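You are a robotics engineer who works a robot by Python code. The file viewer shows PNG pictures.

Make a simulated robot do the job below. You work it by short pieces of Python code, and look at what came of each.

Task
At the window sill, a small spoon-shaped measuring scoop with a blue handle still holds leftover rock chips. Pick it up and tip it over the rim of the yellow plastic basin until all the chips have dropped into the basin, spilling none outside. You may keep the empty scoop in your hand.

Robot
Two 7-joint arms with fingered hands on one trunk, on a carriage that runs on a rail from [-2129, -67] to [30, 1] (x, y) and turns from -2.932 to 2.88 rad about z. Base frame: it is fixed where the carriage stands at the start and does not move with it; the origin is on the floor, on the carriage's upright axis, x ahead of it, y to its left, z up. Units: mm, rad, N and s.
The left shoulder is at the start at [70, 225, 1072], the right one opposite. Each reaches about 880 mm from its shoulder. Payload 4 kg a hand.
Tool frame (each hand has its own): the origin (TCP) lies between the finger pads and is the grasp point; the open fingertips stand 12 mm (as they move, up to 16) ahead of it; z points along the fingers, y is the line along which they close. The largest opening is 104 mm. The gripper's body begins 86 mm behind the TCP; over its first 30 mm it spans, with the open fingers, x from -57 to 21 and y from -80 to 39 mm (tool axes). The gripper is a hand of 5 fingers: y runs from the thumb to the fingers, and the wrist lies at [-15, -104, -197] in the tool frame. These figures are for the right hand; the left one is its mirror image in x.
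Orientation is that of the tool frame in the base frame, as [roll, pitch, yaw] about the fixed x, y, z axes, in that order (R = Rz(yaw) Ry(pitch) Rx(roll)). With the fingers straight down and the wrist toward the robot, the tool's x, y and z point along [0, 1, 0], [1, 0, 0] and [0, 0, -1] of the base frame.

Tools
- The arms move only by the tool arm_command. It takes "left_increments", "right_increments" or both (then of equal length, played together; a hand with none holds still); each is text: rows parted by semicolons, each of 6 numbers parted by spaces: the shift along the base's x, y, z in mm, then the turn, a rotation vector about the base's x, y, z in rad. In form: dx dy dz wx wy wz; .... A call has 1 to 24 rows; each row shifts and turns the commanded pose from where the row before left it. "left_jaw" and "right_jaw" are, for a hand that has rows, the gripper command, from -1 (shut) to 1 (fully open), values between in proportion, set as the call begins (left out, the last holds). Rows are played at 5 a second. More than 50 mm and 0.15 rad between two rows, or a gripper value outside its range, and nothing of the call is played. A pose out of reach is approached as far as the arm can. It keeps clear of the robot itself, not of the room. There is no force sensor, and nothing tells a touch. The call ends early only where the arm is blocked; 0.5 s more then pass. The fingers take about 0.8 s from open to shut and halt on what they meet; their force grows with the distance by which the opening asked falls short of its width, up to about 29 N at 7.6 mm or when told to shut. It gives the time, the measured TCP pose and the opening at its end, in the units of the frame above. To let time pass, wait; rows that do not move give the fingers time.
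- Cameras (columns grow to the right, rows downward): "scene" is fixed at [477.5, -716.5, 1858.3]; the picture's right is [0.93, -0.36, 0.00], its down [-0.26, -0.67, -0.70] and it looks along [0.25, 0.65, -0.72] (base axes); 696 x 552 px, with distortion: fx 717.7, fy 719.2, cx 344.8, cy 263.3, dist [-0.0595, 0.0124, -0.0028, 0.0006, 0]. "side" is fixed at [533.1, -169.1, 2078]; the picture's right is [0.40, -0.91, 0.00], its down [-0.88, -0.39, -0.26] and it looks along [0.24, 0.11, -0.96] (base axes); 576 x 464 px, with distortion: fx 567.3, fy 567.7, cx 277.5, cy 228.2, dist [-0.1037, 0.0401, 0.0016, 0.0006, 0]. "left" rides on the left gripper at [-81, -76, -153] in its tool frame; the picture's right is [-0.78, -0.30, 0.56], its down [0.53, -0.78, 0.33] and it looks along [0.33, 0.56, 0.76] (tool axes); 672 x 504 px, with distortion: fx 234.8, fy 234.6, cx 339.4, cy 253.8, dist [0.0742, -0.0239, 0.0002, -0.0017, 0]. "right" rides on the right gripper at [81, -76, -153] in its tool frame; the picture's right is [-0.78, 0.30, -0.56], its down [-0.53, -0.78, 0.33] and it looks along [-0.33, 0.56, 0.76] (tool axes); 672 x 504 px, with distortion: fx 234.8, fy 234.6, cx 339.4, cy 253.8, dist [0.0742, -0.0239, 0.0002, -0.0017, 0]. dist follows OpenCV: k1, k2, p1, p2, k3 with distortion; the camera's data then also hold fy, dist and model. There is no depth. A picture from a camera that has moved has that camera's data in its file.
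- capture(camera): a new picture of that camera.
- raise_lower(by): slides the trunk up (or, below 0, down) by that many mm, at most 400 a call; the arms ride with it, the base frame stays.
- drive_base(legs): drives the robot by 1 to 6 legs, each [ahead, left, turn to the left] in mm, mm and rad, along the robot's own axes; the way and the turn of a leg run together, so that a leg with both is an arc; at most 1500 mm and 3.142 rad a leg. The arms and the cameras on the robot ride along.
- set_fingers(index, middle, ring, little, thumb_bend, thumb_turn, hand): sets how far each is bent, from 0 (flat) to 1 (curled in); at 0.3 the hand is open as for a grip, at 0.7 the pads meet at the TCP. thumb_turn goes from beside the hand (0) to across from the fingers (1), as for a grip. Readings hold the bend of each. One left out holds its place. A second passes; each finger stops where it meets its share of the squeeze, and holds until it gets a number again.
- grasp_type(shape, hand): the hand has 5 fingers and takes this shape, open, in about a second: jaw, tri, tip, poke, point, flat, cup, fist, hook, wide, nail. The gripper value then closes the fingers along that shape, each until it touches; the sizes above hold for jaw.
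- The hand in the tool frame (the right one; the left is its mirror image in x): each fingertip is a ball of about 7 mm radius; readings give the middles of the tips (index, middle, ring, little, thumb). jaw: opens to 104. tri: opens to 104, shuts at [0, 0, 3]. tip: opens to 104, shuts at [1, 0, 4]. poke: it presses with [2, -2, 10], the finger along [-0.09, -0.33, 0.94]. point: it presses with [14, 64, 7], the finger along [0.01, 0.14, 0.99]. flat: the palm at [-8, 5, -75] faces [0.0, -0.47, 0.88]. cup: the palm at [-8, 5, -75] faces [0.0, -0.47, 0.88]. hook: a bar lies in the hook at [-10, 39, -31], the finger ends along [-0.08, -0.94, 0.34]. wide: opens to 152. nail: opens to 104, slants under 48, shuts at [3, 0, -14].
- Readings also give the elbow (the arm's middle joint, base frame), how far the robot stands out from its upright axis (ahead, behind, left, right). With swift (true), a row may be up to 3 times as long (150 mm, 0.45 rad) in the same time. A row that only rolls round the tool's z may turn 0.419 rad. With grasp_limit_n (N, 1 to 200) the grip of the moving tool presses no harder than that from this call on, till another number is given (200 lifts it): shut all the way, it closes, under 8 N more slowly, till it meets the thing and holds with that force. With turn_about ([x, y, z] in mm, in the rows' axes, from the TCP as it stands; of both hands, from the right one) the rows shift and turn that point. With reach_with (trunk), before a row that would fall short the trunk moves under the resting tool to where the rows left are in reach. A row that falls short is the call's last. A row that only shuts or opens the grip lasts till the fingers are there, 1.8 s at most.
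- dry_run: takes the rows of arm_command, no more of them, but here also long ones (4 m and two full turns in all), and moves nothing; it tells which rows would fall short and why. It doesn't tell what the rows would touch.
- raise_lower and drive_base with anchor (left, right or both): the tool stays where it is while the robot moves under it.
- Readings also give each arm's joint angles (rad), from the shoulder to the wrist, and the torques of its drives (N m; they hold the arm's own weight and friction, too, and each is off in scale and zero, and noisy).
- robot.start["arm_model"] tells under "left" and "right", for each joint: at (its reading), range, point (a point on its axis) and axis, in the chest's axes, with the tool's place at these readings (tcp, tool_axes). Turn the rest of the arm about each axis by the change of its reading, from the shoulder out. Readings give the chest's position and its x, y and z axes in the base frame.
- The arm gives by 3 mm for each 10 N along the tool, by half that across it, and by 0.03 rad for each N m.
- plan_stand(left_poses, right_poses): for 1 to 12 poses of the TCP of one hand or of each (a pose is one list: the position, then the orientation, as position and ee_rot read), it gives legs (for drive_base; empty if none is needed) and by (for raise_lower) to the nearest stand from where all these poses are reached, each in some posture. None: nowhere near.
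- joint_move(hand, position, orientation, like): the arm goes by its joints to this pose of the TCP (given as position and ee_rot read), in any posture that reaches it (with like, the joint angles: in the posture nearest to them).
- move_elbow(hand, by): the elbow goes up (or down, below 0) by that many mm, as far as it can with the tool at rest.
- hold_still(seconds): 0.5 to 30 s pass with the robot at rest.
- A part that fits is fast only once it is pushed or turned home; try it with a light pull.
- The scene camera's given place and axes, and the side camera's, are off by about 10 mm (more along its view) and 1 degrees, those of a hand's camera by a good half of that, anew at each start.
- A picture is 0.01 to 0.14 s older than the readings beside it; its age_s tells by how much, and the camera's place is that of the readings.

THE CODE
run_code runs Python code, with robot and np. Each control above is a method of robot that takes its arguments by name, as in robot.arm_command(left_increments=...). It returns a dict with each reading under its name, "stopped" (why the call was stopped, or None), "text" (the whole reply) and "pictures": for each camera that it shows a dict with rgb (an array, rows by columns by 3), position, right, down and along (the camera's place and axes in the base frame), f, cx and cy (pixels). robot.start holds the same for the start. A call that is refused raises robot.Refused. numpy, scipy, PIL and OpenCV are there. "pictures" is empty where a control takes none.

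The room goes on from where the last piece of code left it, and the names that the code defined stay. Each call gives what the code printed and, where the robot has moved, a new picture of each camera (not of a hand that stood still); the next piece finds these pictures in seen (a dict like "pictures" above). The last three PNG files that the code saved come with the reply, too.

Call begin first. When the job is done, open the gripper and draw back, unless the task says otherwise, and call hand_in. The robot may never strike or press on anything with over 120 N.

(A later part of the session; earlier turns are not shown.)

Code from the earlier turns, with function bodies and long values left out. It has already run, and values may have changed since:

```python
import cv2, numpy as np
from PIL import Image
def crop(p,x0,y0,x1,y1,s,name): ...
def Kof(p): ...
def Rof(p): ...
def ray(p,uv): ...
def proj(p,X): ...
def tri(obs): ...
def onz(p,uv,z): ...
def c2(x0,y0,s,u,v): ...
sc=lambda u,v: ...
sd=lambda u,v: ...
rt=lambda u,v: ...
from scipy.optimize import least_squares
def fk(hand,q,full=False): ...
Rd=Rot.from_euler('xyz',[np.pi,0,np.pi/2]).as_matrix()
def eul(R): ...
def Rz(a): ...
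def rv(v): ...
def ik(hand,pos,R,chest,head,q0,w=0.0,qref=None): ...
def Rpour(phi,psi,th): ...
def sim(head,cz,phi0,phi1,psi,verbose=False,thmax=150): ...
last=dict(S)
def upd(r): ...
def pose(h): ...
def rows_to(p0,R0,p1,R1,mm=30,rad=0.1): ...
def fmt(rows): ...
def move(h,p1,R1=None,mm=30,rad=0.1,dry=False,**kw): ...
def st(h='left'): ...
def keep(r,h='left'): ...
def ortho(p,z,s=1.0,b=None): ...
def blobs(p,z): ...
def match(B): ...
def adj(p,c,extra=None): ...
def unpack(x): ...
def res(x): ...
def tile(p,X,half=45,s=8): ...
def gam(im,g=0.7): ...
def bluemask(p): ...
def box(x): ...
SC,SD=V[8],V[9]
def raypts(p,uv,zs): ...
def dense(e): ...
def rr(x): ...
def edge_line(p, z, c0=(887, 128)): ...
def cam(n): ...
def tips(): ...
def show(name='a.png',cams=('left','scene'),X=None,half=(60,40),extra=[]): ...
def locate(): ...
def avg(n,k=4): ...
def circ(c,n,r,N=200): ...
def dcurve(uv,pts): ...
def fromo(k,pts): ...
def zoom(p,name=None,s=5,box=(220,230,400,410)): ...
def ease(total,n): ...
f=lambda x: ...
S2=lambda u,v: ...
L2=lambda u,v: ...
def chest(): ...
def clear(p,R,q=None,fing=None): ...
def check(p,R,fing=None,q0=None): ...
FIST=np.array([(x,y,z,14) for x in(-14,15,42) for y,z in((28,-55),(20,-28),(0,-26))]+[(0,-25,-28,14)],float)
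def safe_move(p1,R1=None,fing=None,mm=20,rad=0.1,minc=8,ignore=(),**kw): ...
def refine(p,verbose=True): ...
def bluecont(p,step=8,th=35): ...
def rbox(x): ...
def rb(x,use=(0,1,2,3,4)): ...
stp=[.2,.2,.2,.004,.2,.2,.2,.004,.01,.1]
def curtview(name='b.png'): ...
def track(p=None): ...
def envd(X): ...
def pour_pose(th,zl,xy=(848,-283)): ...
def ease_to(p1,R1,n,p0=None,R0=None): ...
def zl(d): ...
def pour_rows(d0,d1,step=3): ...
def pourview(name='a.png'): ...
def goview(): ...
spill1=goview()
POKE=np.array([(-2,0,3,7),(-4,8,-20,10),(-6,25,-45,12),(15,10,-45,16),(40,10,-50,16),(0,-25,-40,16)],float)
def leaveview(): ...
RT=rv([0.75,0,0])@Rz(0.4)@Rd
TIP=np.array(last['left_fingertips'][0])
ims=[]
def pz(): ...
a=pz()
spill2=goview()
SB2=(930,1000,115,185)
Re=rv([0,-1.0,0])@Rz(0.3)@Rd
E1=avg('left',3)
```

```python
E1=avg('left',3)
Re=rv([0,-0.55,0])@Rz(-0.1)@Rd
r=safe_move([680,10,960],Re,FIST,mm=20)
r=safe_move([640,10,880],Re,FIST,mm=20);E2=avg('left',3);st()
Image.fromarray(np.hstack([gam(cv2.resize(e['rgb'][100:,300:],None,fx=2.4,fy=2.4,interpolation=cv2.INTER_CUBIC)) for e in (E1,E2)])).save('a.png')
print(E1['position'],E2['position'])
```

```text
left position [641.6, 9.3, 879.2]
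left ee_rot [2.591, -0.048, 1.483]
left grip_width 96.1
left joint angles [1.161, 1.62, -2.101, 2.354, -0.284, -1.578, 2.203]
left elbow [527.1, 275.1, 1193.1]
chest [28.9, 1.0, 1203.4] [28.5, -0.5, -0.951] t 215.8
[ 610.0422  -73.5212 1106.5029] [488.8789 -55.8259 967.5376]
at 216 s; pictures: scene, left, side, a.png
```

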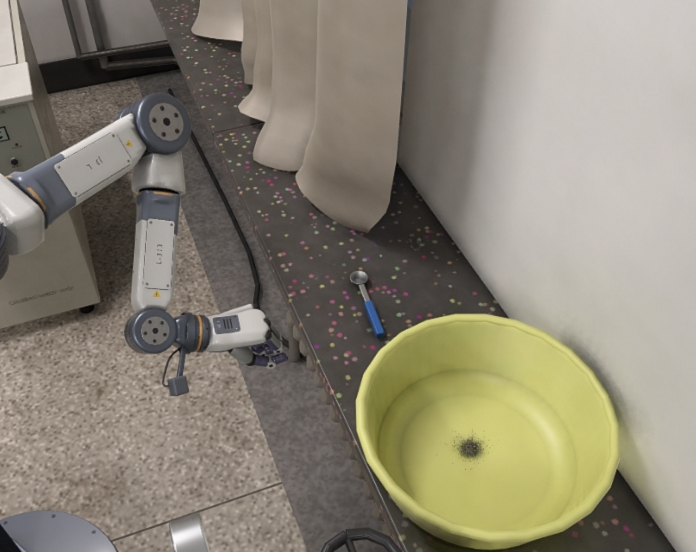

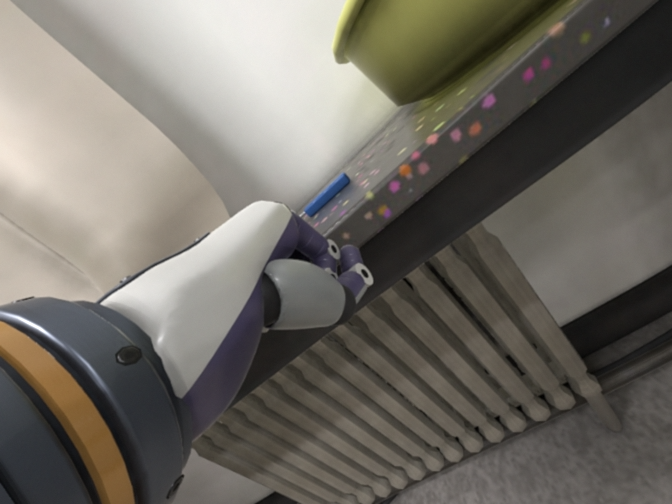

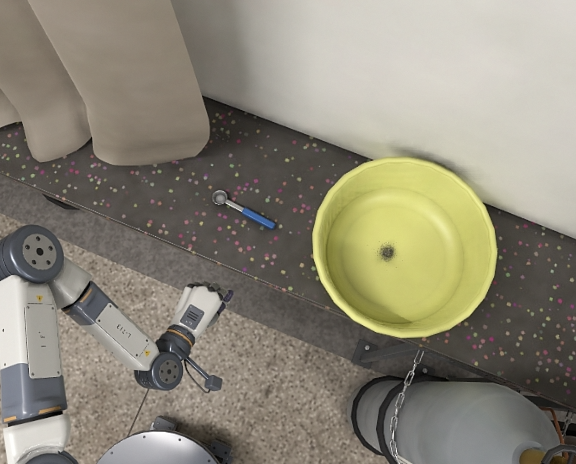

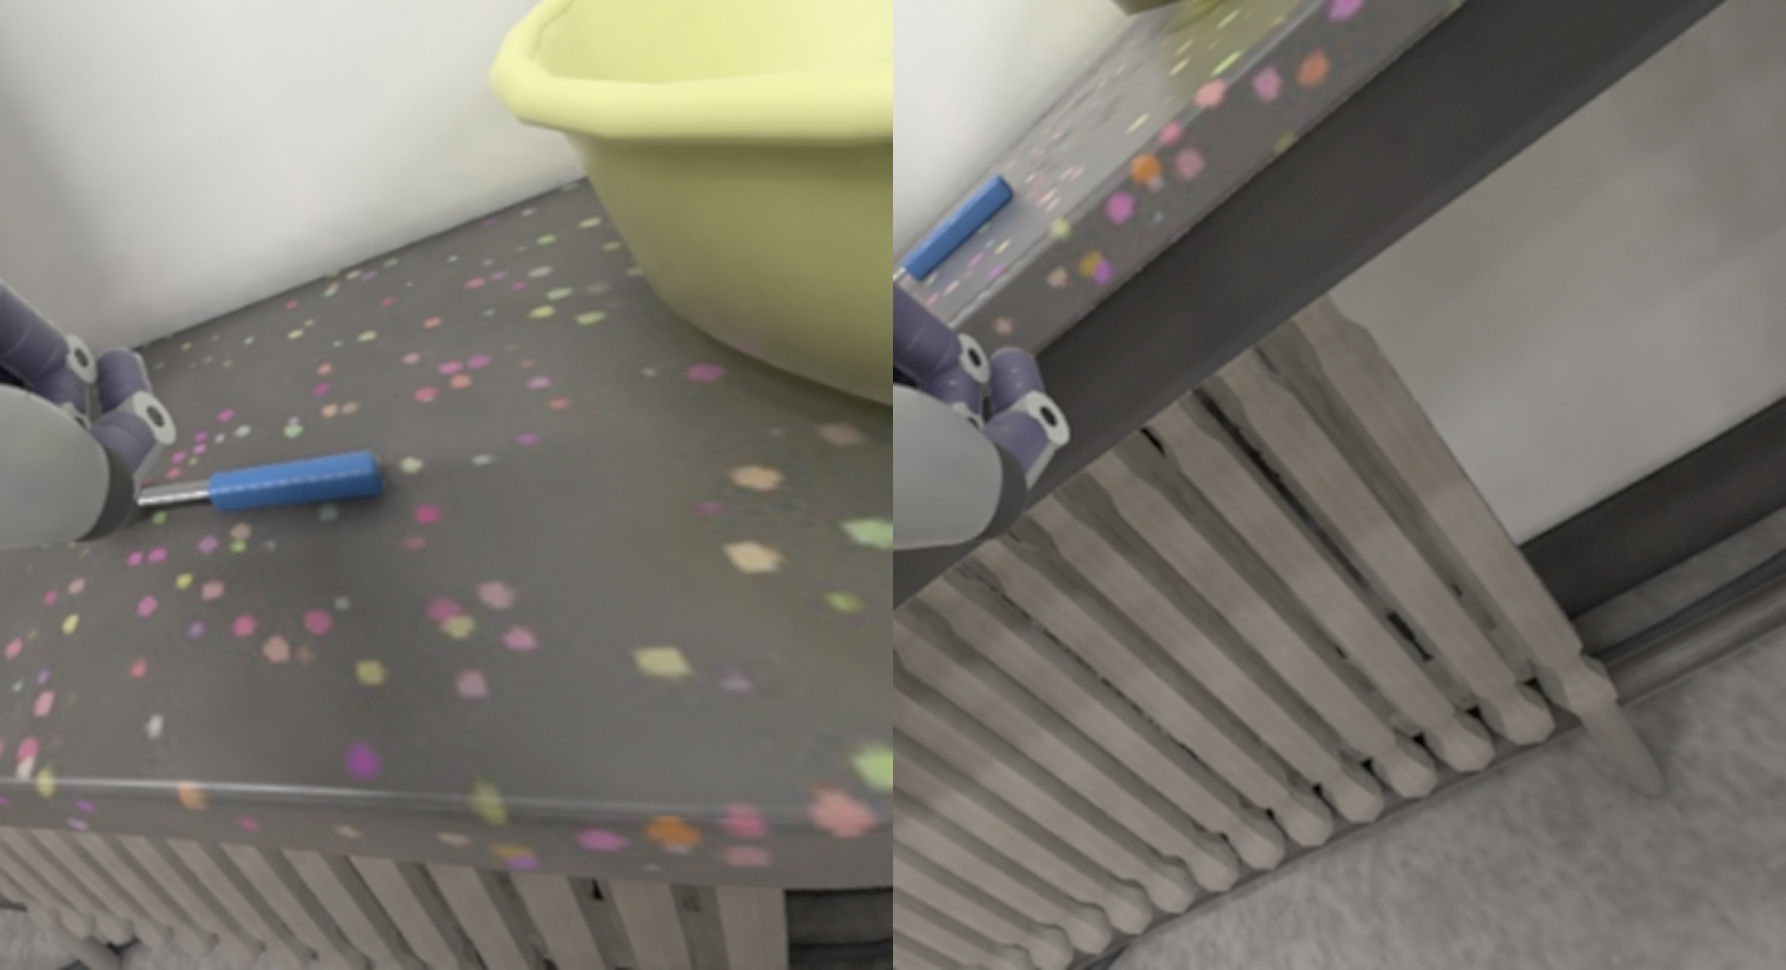

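```python
E1r=refine(E1)
e1=lambda u,v:(E1r,c2(300,100,2.4,u,v));e2=lambda u,v:(E2,c2(300,100,2.4,u-893,v))
for a,b in [((600,840),(1120,207)),((672,830),(1146,167)),((487,800),(1060,228)),((744,822),(1170,133)),((840,812),(1210,94)),((345,832),(1003,326)),((510,852),(1092,264))]:
    print(tri([e1(*a),e2(*b)]))
def onx(o,x0,k=-0.025):
    p,uv=o;c,d=ray(p,uv);t=(x0+k*c[1]-c[0])/(d[0]-k*d[1]);return (c+d*t).round(1)
for x0 in(694,698):
  print(x0,'lower edge',[onx(o,x0) for o in (e2(1140,268),e2(1300,133),e1(500,867),e1(200,840))])
for x0 in (705,720,740,760):
    A=onx(e2(1260,342),x0);B_=onx(e2(1100,450),x0);print(x0,'apron bottom',A,B_,(proj(E1r,A)[0]-[300,100])*2.4)
print('top edge',[onz(*e1(*a),918.5) for a in ((100,783),(300,790),(560,803),(880,818))])
print('side',[onz(SD,uv,919) for uv in [(90,209),(150,234),(190,251),(250,276)]])
```

```text
refine 60 0.1 [-0.1229  0.82    1.0055 -0.0013  0.0008 -0.0003]
(array([692.3, -70.3, 909.2]), [0.4, 0.4])
(array([693.6, -84.4, 913.5]), [0.5, 0.5])
(array([695.4, -50. , 917.1]), [0.5, 0.5])
(array([694.6, -96.8, 916.6]), [0.2, 0.2])
(array([ 696.6, -113.1,  917. ]), [0.4, 0.4])
(array([690.3, -10.9, 904.4]), [0.6, 0.6])
(array([691.7, -50.5, 900. ]), [0.7, 0.7])
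694 lower edge [array([695.6, -63.3, 885.3]), array([ 697.2, -129.5,  886.2]), array([695.1, -44.5, 881.8]), array([692.8,  47.2, 880.4])]
698 lower edge [array([699.6, -63.5, 883.7]), array([ 701.3, -130.9,  884.6]), array([699.1, -43.2, 871.3]), array([696.7,  52.8, 869.8])]
705 apron bottom [707. -82. 821.] [705.   -0.9 824.6] [681.8992 928.6168]
720 apron bottom [722.1 -83.8 810.9] [719.9   2.9 814.7] [670.8515 884.029 ]
740 apron bottom [742.2 -86.2 797.4] [739.8   8.  801.5] [657.5281 833.3636]
760 apron bottom [762.2 -88.6 784. ] [759.7  13.  788.4] [645.9184 790.9394]
top edge [array([691.3,  67. , 918.5]), array([693.5,  -2.8, 918.5]), array([695.4, -64.7, 918.5]), array([ 694.8, -118.1,  918.5])]
side [array([684.5, 335.9, 919. ]), array([688.3, 191.5, 919. ]), array([690.,  98., 919.]), array([693.2, -38.3, 919. ])]
at 216 s; pictures: none, as the robot has not moved
```

```python
r=safe_move([660,10,970],Re,FIST,mm=25)
r=safe_move([760,-10,985],Rz(0.3)@Rd,FIST,mm=25)
def bluecont(p,X,step=8,th=35):
    b=cv2.resize(bluemask(p),None,fx=4,fy=4,interpolation=cv2.INTER_CUBIC)
    im=p['rgb'].astype(np.float32);g=cv2.resize(im[...,1]-im[...,0],None,fx=4,fy=4)
    cs,_=cv2.findContours(((b>th)&(g>8)).astype(np.uint8),cv2.RETR_EXTERNAL,cv2.CHAIN_APPROX_NONE)
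    u=(proj(p,X)[0]+.5)*4
    cs=[c for c in cs if len(c)>60]
    c=max(cs,key=lambda c:cv2.pointPolygonTest(c,(float(u[0]),float(u[1])),True))[:,0].astype(float)
    c=((c+.5)/4-.5)[::step];return c[(c[:,0]<p['rgb'].shape[1]-3)&(c[:,1]<p['rgb'].shape[0]-3)]
def fithandle(ps,x0,free=(0,1,3)):
    # x: cx,cy,cz,yaw,L,W,H,pitch,roll,rho
    x0=np.array(x0,float);Cs=[bluecont(p,x0[:3]) for p in ps];free=list(free)
    def f(y):
        x=x0.copy();x[free]=y;o=[]
        for p,c in zip(ps,Cs):
            h=cv2.convexHull(proj(p,rbox(x)).astype(np.float32));o+=[cv2.pointPolygonTest(h,(float(a),float(b)),True) for a,b in c]
        return np.array(o)
    s_=np.array(stp)[free]
    s=least_squares(f,x0[free],x_scale=s_,loss='soft_l1',f_scale=.4,jac=lambda y:np.array([(f(y+d)-f(y-d))/(2*d.sum()) for d in np.diag(s_)]).T)
    x=x0.copy();x[free]=s.x;print('handle',x.round(3),'mad',np.median(np.abs(s.fun)).round(2));return x
pl=refine(avg('left',2))
H=fithandle([E1r,pl],[809,-2,927.5,-0.1,74.8,14.6,13.2,0.025,0,3.3],free=(0,1,2,3))
Image.fromarray(gam(tile(pl,H[:3],100,6)[0])).save('a.png')
```

```text
refine 46 0.08 [ 1.2087 -0.5425  0.3741 -0.0002 -0.0014 -0.0015]
handle [809.777  -2.396 928.643  -0.056  74.8    14.6    13.2     0.025   0.      3.3  ] mad 0.34
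at 219 s; pictures: scene, left, side, a.png
```

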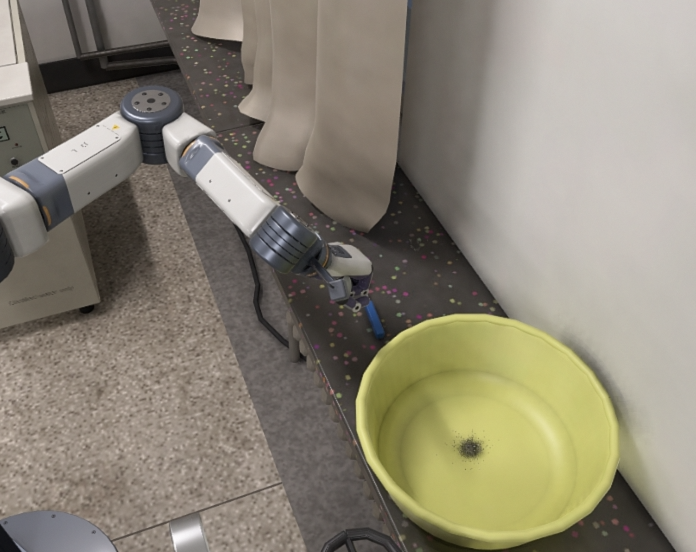

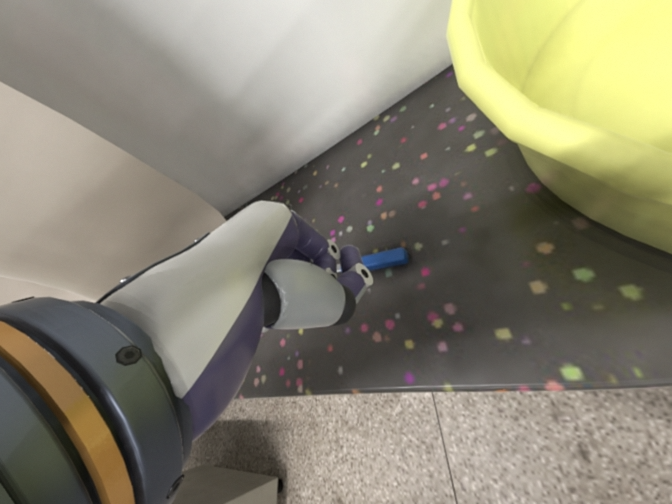

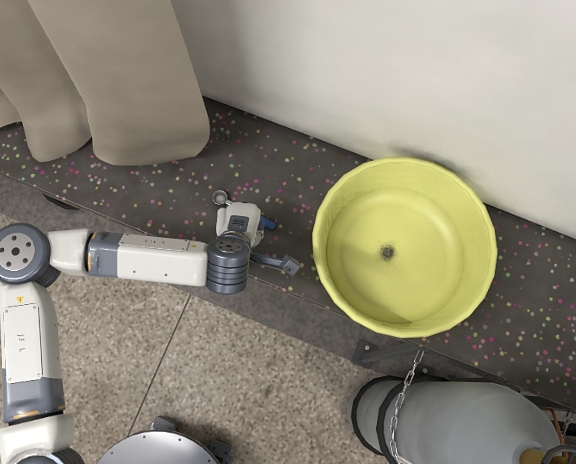

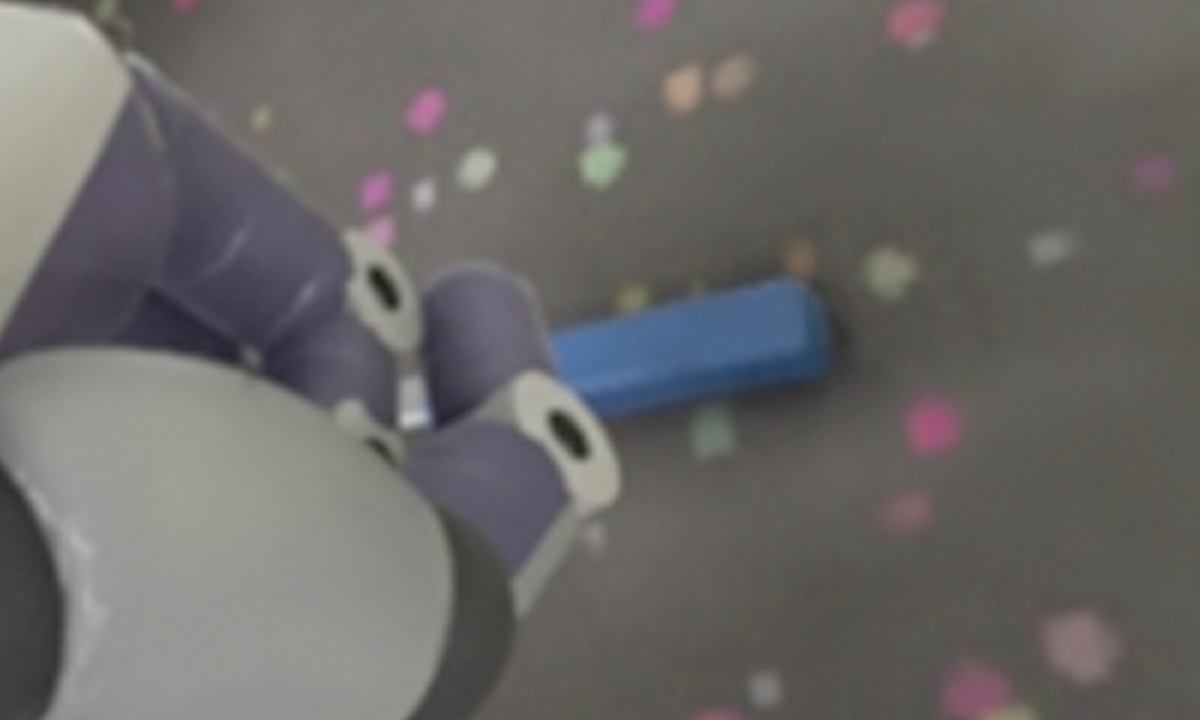

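```python
r=safe_move([790,-20,985],Rz(-0.05)@Rd,FIST,mm=25)
r=upd(robot.grasp_type(shape='poke',hand='left'));TIP=np.array([-2.2,1.8,3.6]);print(last['left_fingertips'][0])
RP=Rz(-0.056)@Rd;ax=Rz(H[3])@[0,1,0];lat=Rz(H[3])@[1,0,0]
Q=np.array([H[0],H[1],0])-29*ax+2.5*lat
r=safe_move(Q+[0,0,950]-RP@TIP,RP,POKE,mm=12)
def tipnow(use_dots=True):
    p,R=pose('left');t=(locate()+p)/2 if use_dots else p
    return t+R@TIP
t=tipnow();print(t,Q)
d=Q+[0,0,942]-t;r=upd(robot.arm_command(left_increments=fmt([np.r_[d/4,0,0,0]]*4)));t=tipnow();print(t,last['left_joint torques'])
d=Q+[0,0,937]-t;r=upd(robot.arm_command(left_increments=fmt([np.r_[d/4,0,0,0]]*4)));t=tipnow();print(t,last['left_joint torques'])
show(half=(60,42))
```

```text
[-0.7, 3.0, 4.7]
n 40 rms 0.21 tcp by dots [809.2947 -29.8798 953.7702] reading [808.7 -30.3 953.3] drot [-0.0018 -0.     -0.0007]
[810.6698 -32.3886 949.9353] [810.6455 -31.4906   0.    ]
n 40 rms 0.1 tcp by dots [809.6166 -30.1681 945.4581] reading [808.2 -28.5 944.9] drot [ 0.0002 -0.0012 -0.0013]
[810.5876 -31.6403 941.5872] [7.03, 1.47, 7.41, 0.7, -0.57, 0.42, 0.26]
n 41 rms 0.18 tcp by dots [809.2476 -27.9151 945.1573] reading [809.6 -29.  944.4] drot [-0.0004  0.0011 -0.0004]
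[811.1133 -30.7624 941.1907] [4.82, -0.25, 5.19, 1.89, 0.27, 0.33, 0.21]
at 225 s; pictures: scene, left, side, a.png
```

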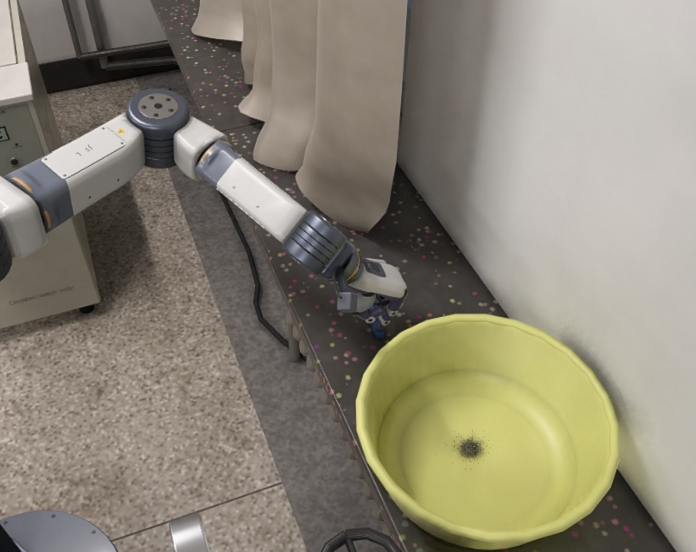

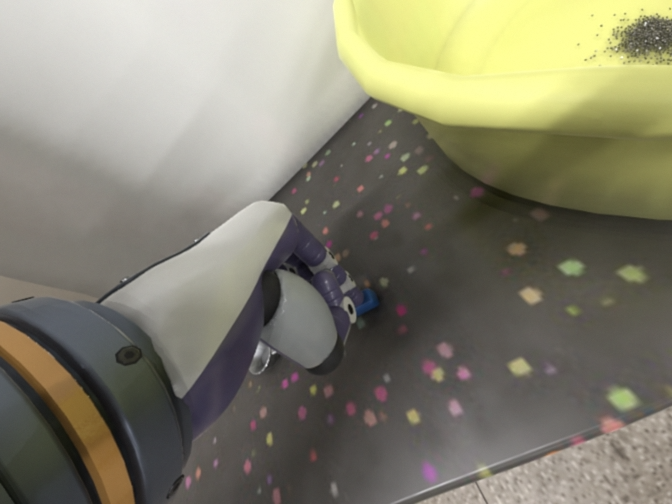

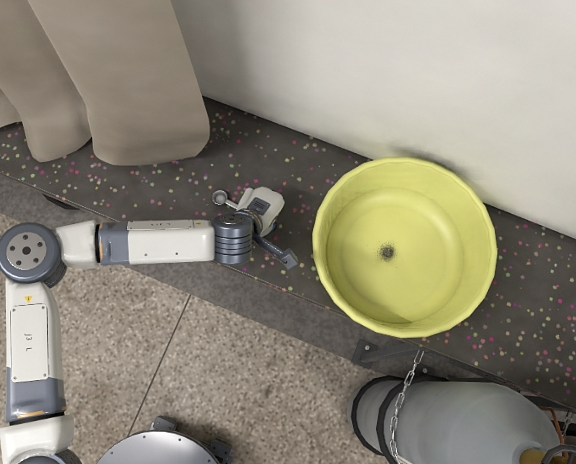

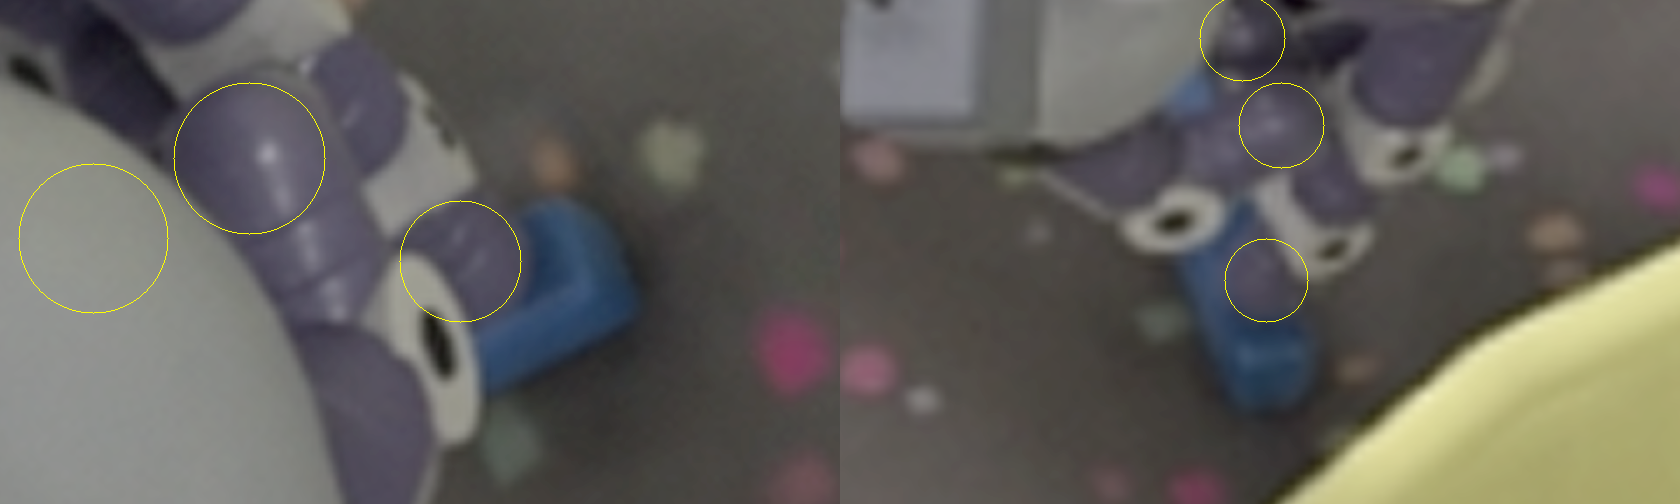

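```python
ims=[]
for k in range(3):
    r=upd(robot.arm_command(left_increments=fmt([np.r_[lat*1.2+[0,0,0.1 if k==0 else -0.05],0,0,0]]*5)));print(tipnow(False),last['left_joint torques'])
    ims.append(np.vstack([gam(tile(cam('scene'),[815,30,930],50,6)[0]),gam(tile(cam('side'),[815,40,930],50,6)[0])]))
Image.fromarray(np.hstack(ims)).save('a.png')
```

```text
[816.8781 -31.4133 940.6122] [6.11, 0.79, 6.6, 0.26, -0.47, 0.34, 0.18]
[822.2781 -31.1133 938.7122] [6.19, 0.65, 6.05, 1.41, -0.2, 0.22, 0.17]
[826.9713 -33.9058 937.5042] [7.61, 1.48, 7.47, 0.87, -0.63, 0.39, 0.28]
at 230 s; pictures: scene, left, side, a.png
```

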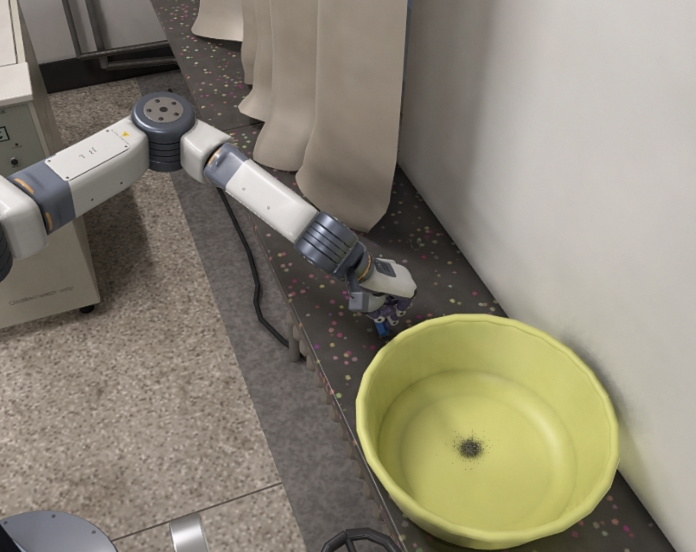

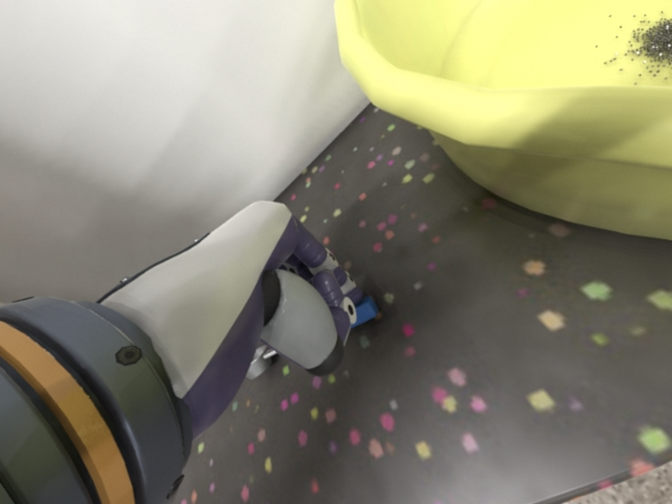

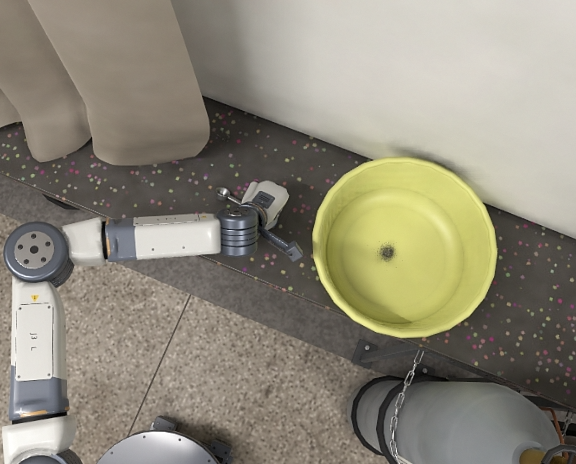

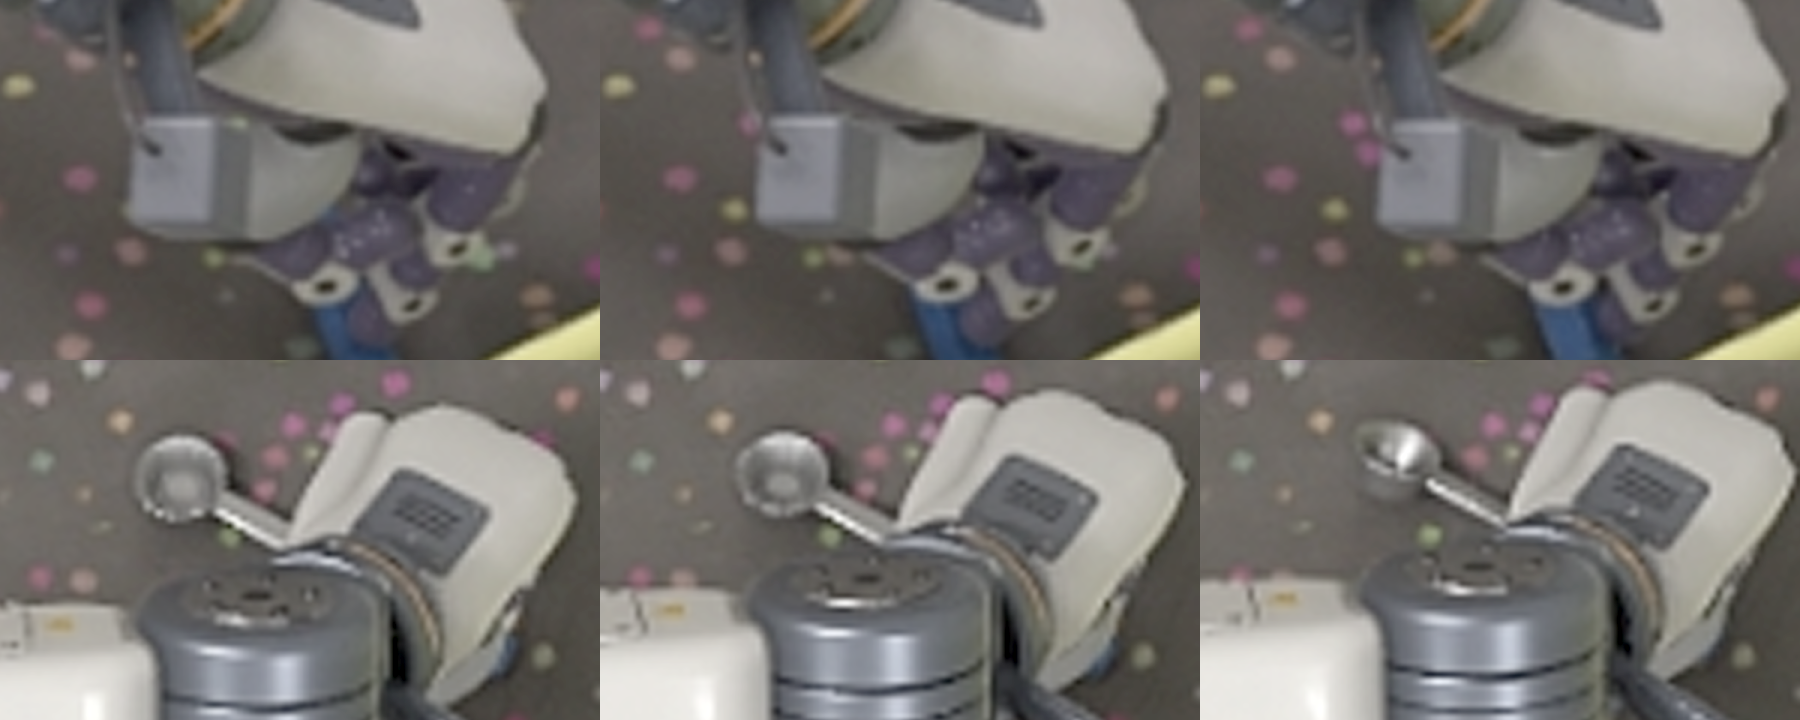

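```python
ims=[]
for k in range(3):
    r=upd(robot.arm_command(left_increments=fmt([np.r_[lat*0.8+[0,0,-0.3],0,0,0]]*4)));print(tipnow(False),last['left_joint torques'])
    ims.append(np.vstack([gam(tile(cam('scene'),[825,-30,930],30,10)[0]),gam(tile(cam('side'),[822,60,930],30,10)[0])]))
Image.fromarray(np.hstack(ims)).save('a.png')
```

```text
[832.0785 -31.6062 935.0078] [7.83, 1.12, 7.99, 0.65, -0.53, 0.54, 0.2]
[833.6681 -34.7984 934.798 ] [7.95, 1.14, 7.78, 0.55, -0.72, 0.52, 0.28]
[837.5666 -32.0002 933.5984] [8.3, 1.18, 8.17, 0.57, -0.56, 0.5, 0.19]
at 233 s; pictures: scene, left, side, a.png
```

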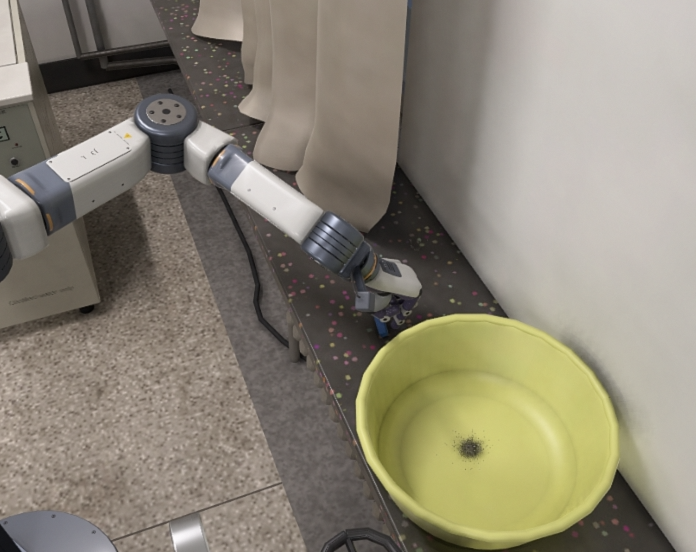

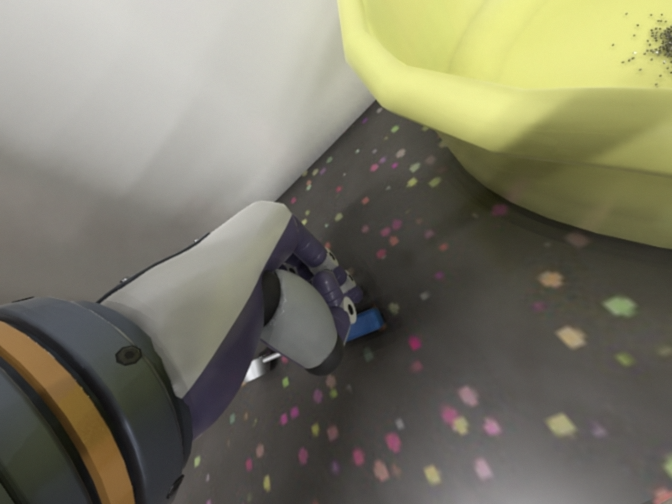

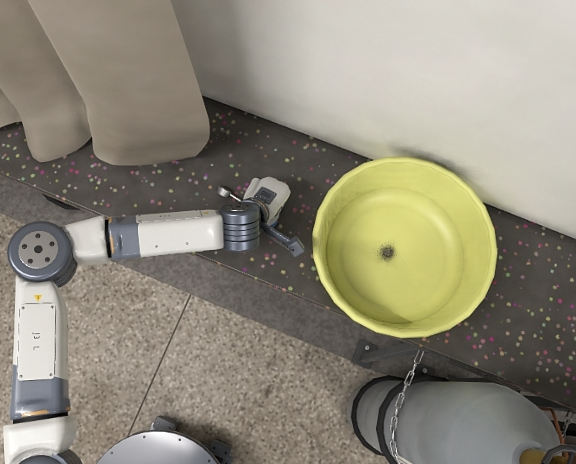

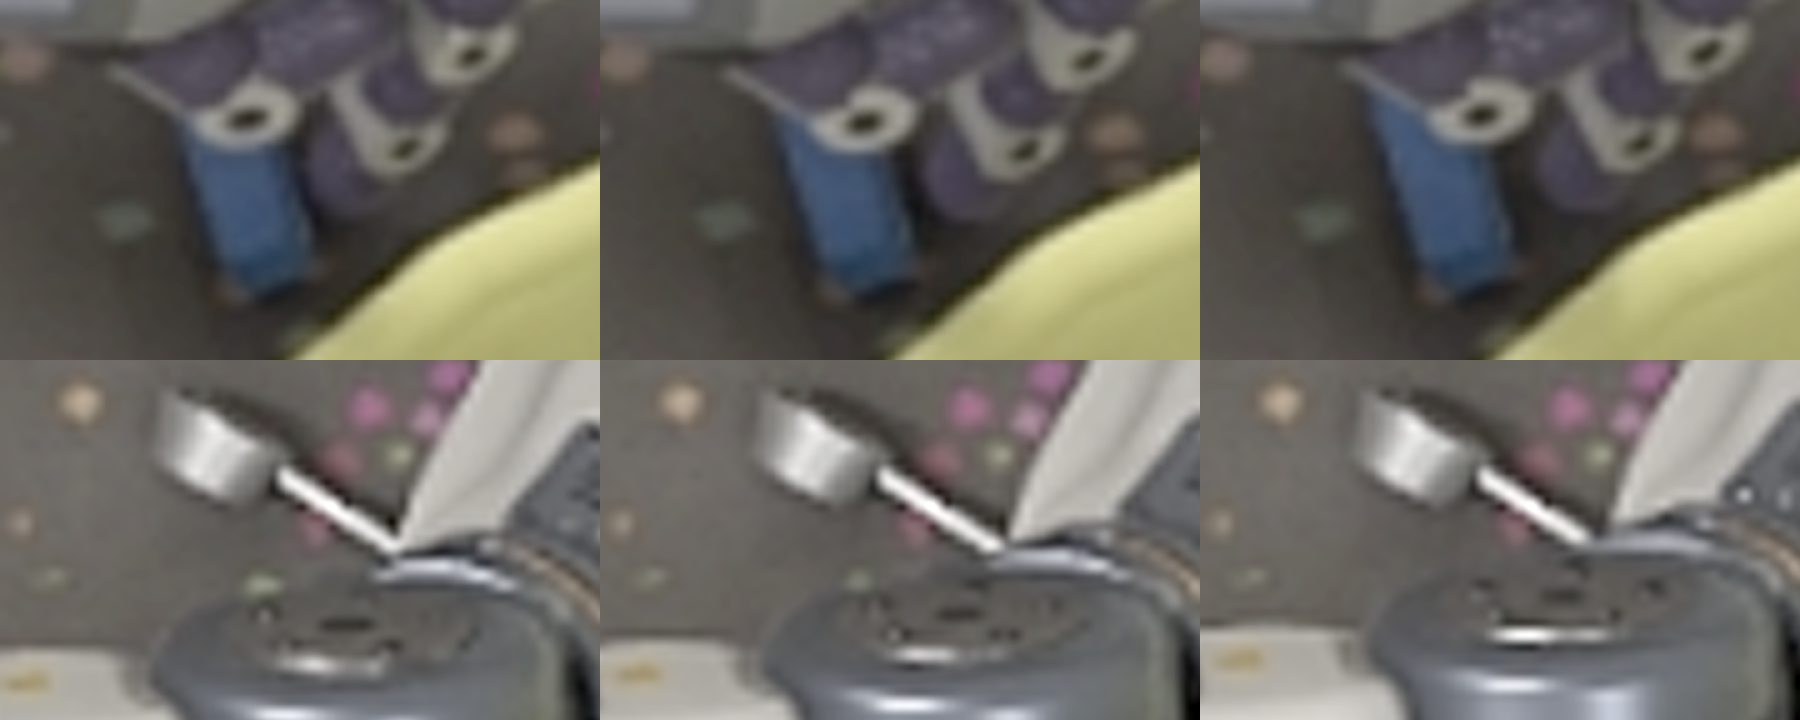

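```python
r=upd(robot.arm_command(left_increments=fmt([np.r_[1,0,10,0,0,0]]*4)))
r=safe_move(np.array([792,60,972])-RP@TIP,RP,POKE,mm=20)
r=safe_move(np.array([792,88,939.5])-RP@TIP,RP,POKE,mm=8)
pl=refine(avg('left',2));print(tipnow(False))
show(X=[810,88,932],half=(60,42))
```

```text
refine 63 0.25 [ 1.2251 -0.6311  1.0985 -0.0005  0.     -0.0008]
[795.3701  88.4871 939.2082]
at 238 s; pictures: scene, left, side, a.png
```

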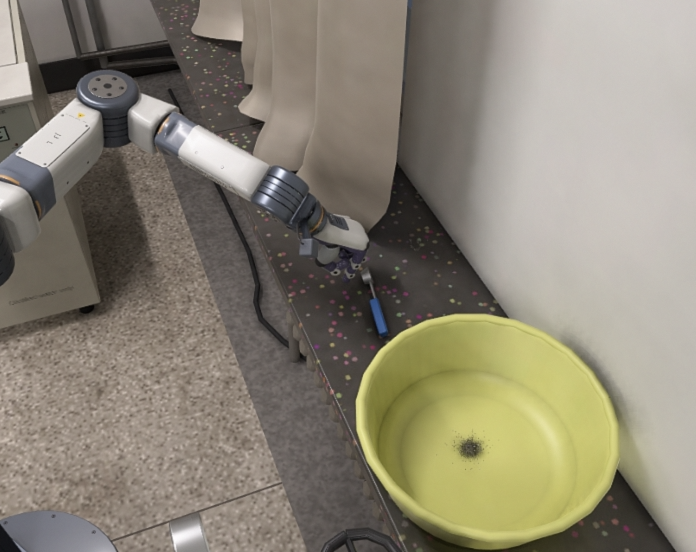

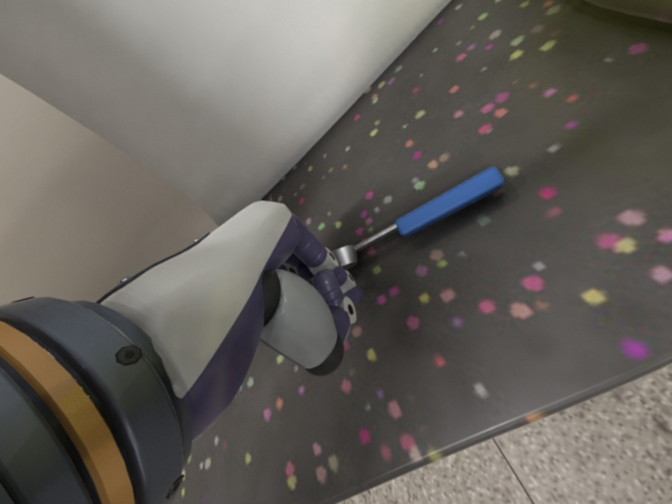

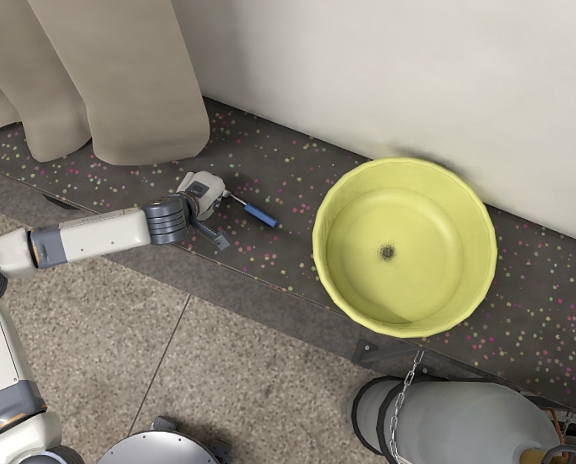

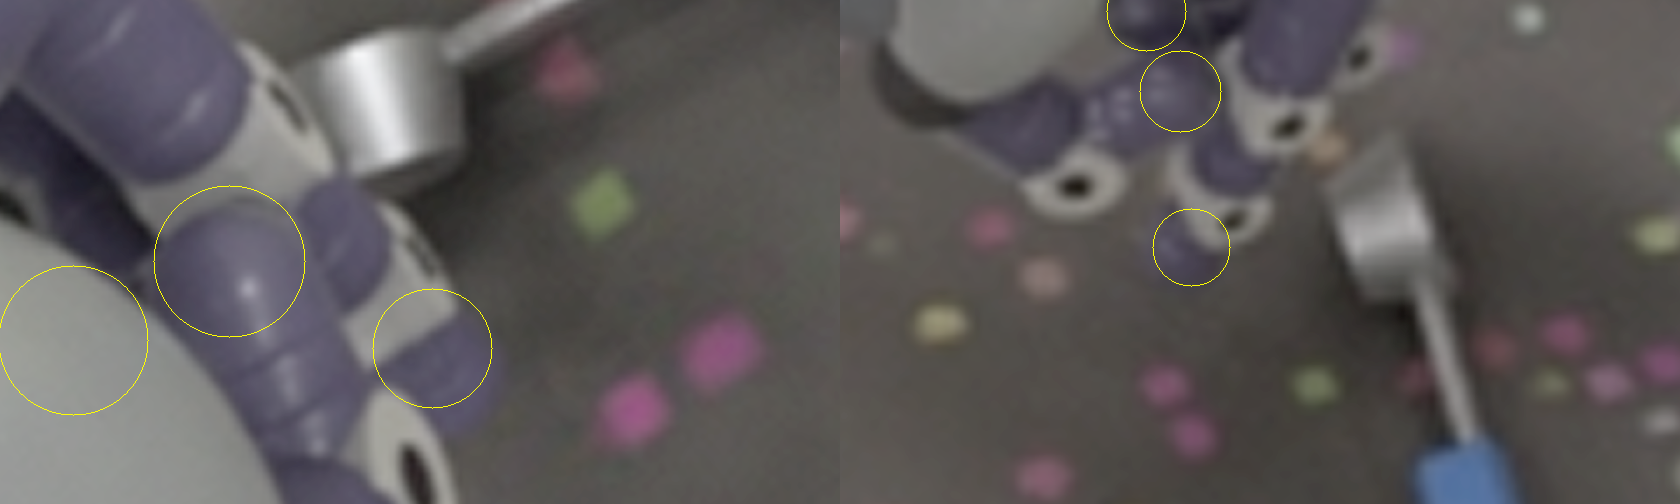

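```python
r=upd(robot.arm_command(left_increments=fmt([np.r_[4,0,1,0,0,0]]*3)))
ims=[]
for k in range(3):
    r=upd(robot.arm_command(left_increments=fmt([np.r_[1.6,-0.1,0.2,0,0,0]]*6)));print(tipnow(False))
    ims.append(gam(tile(cam('scene'),[830,70,930],50,6)[0]))
Image.fromarray(np.hstack(ims)).save('a.png')
```

```text
[814.5828  87.0936 944.4099]
[823.8889  87.6987 944.2095]
[833.9889  86.0987 946.8095]
at 244 s; pictures: scene, left, side, a.png
```

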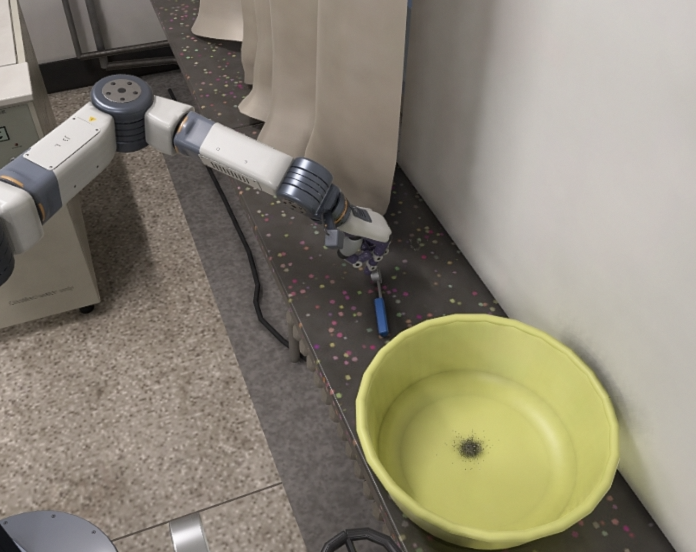

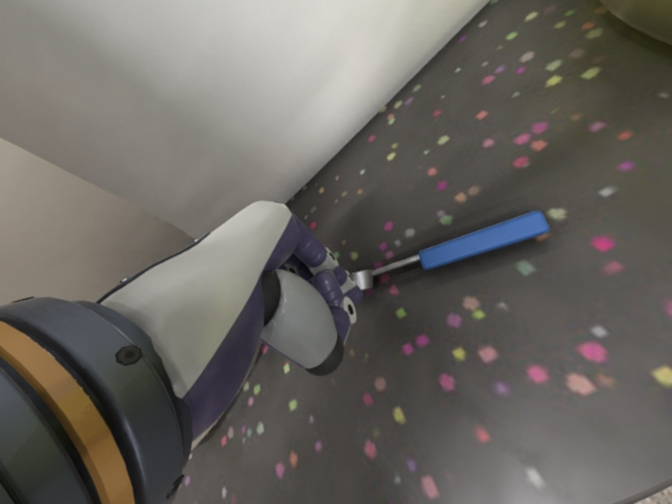

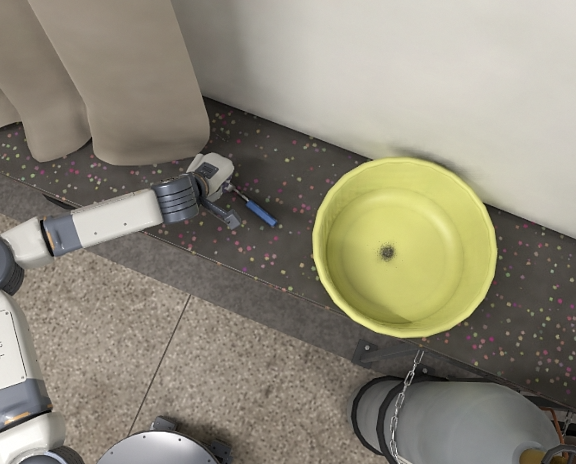

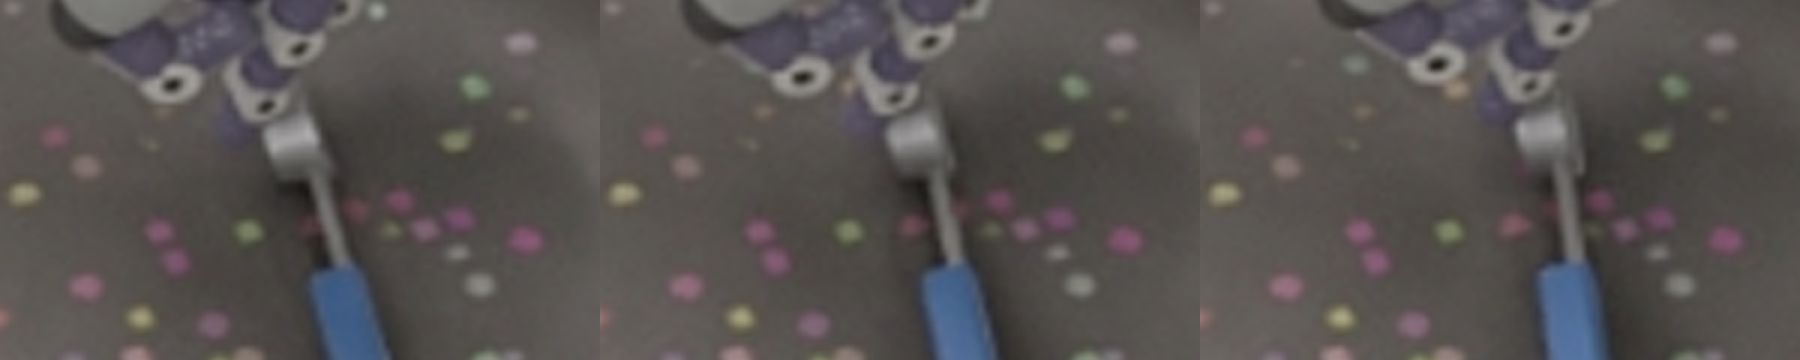

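```python
r=upd(robot.arm_command(left_increments=fmt([np.r_[-4,0,2,0,0,0]]*3)))
pl=refine(avg('left',2));pc=avg('scene',2)
H=fithandle([pl,pc],[826,-3,930,-0.25,74.8,14.6,13.2,0.05,1.4,3.3],free=(0,1,2,3,7,8))
Image.fromarray(gam(tile(pl,H[:3]+[0,30,0],120,6)[0])).save('a.png')
```

```text
refine 61 0.25 [0.7429 0.8707 0.5318 0.     0.0004 0.0012]
handle [822.307  -4.501 931.842  -0.309  74.8    14.6    13.2    -0.048   1.369   3.3  ] mad 0.15
at 245 s; pictures: scene, left, side, a.png
```

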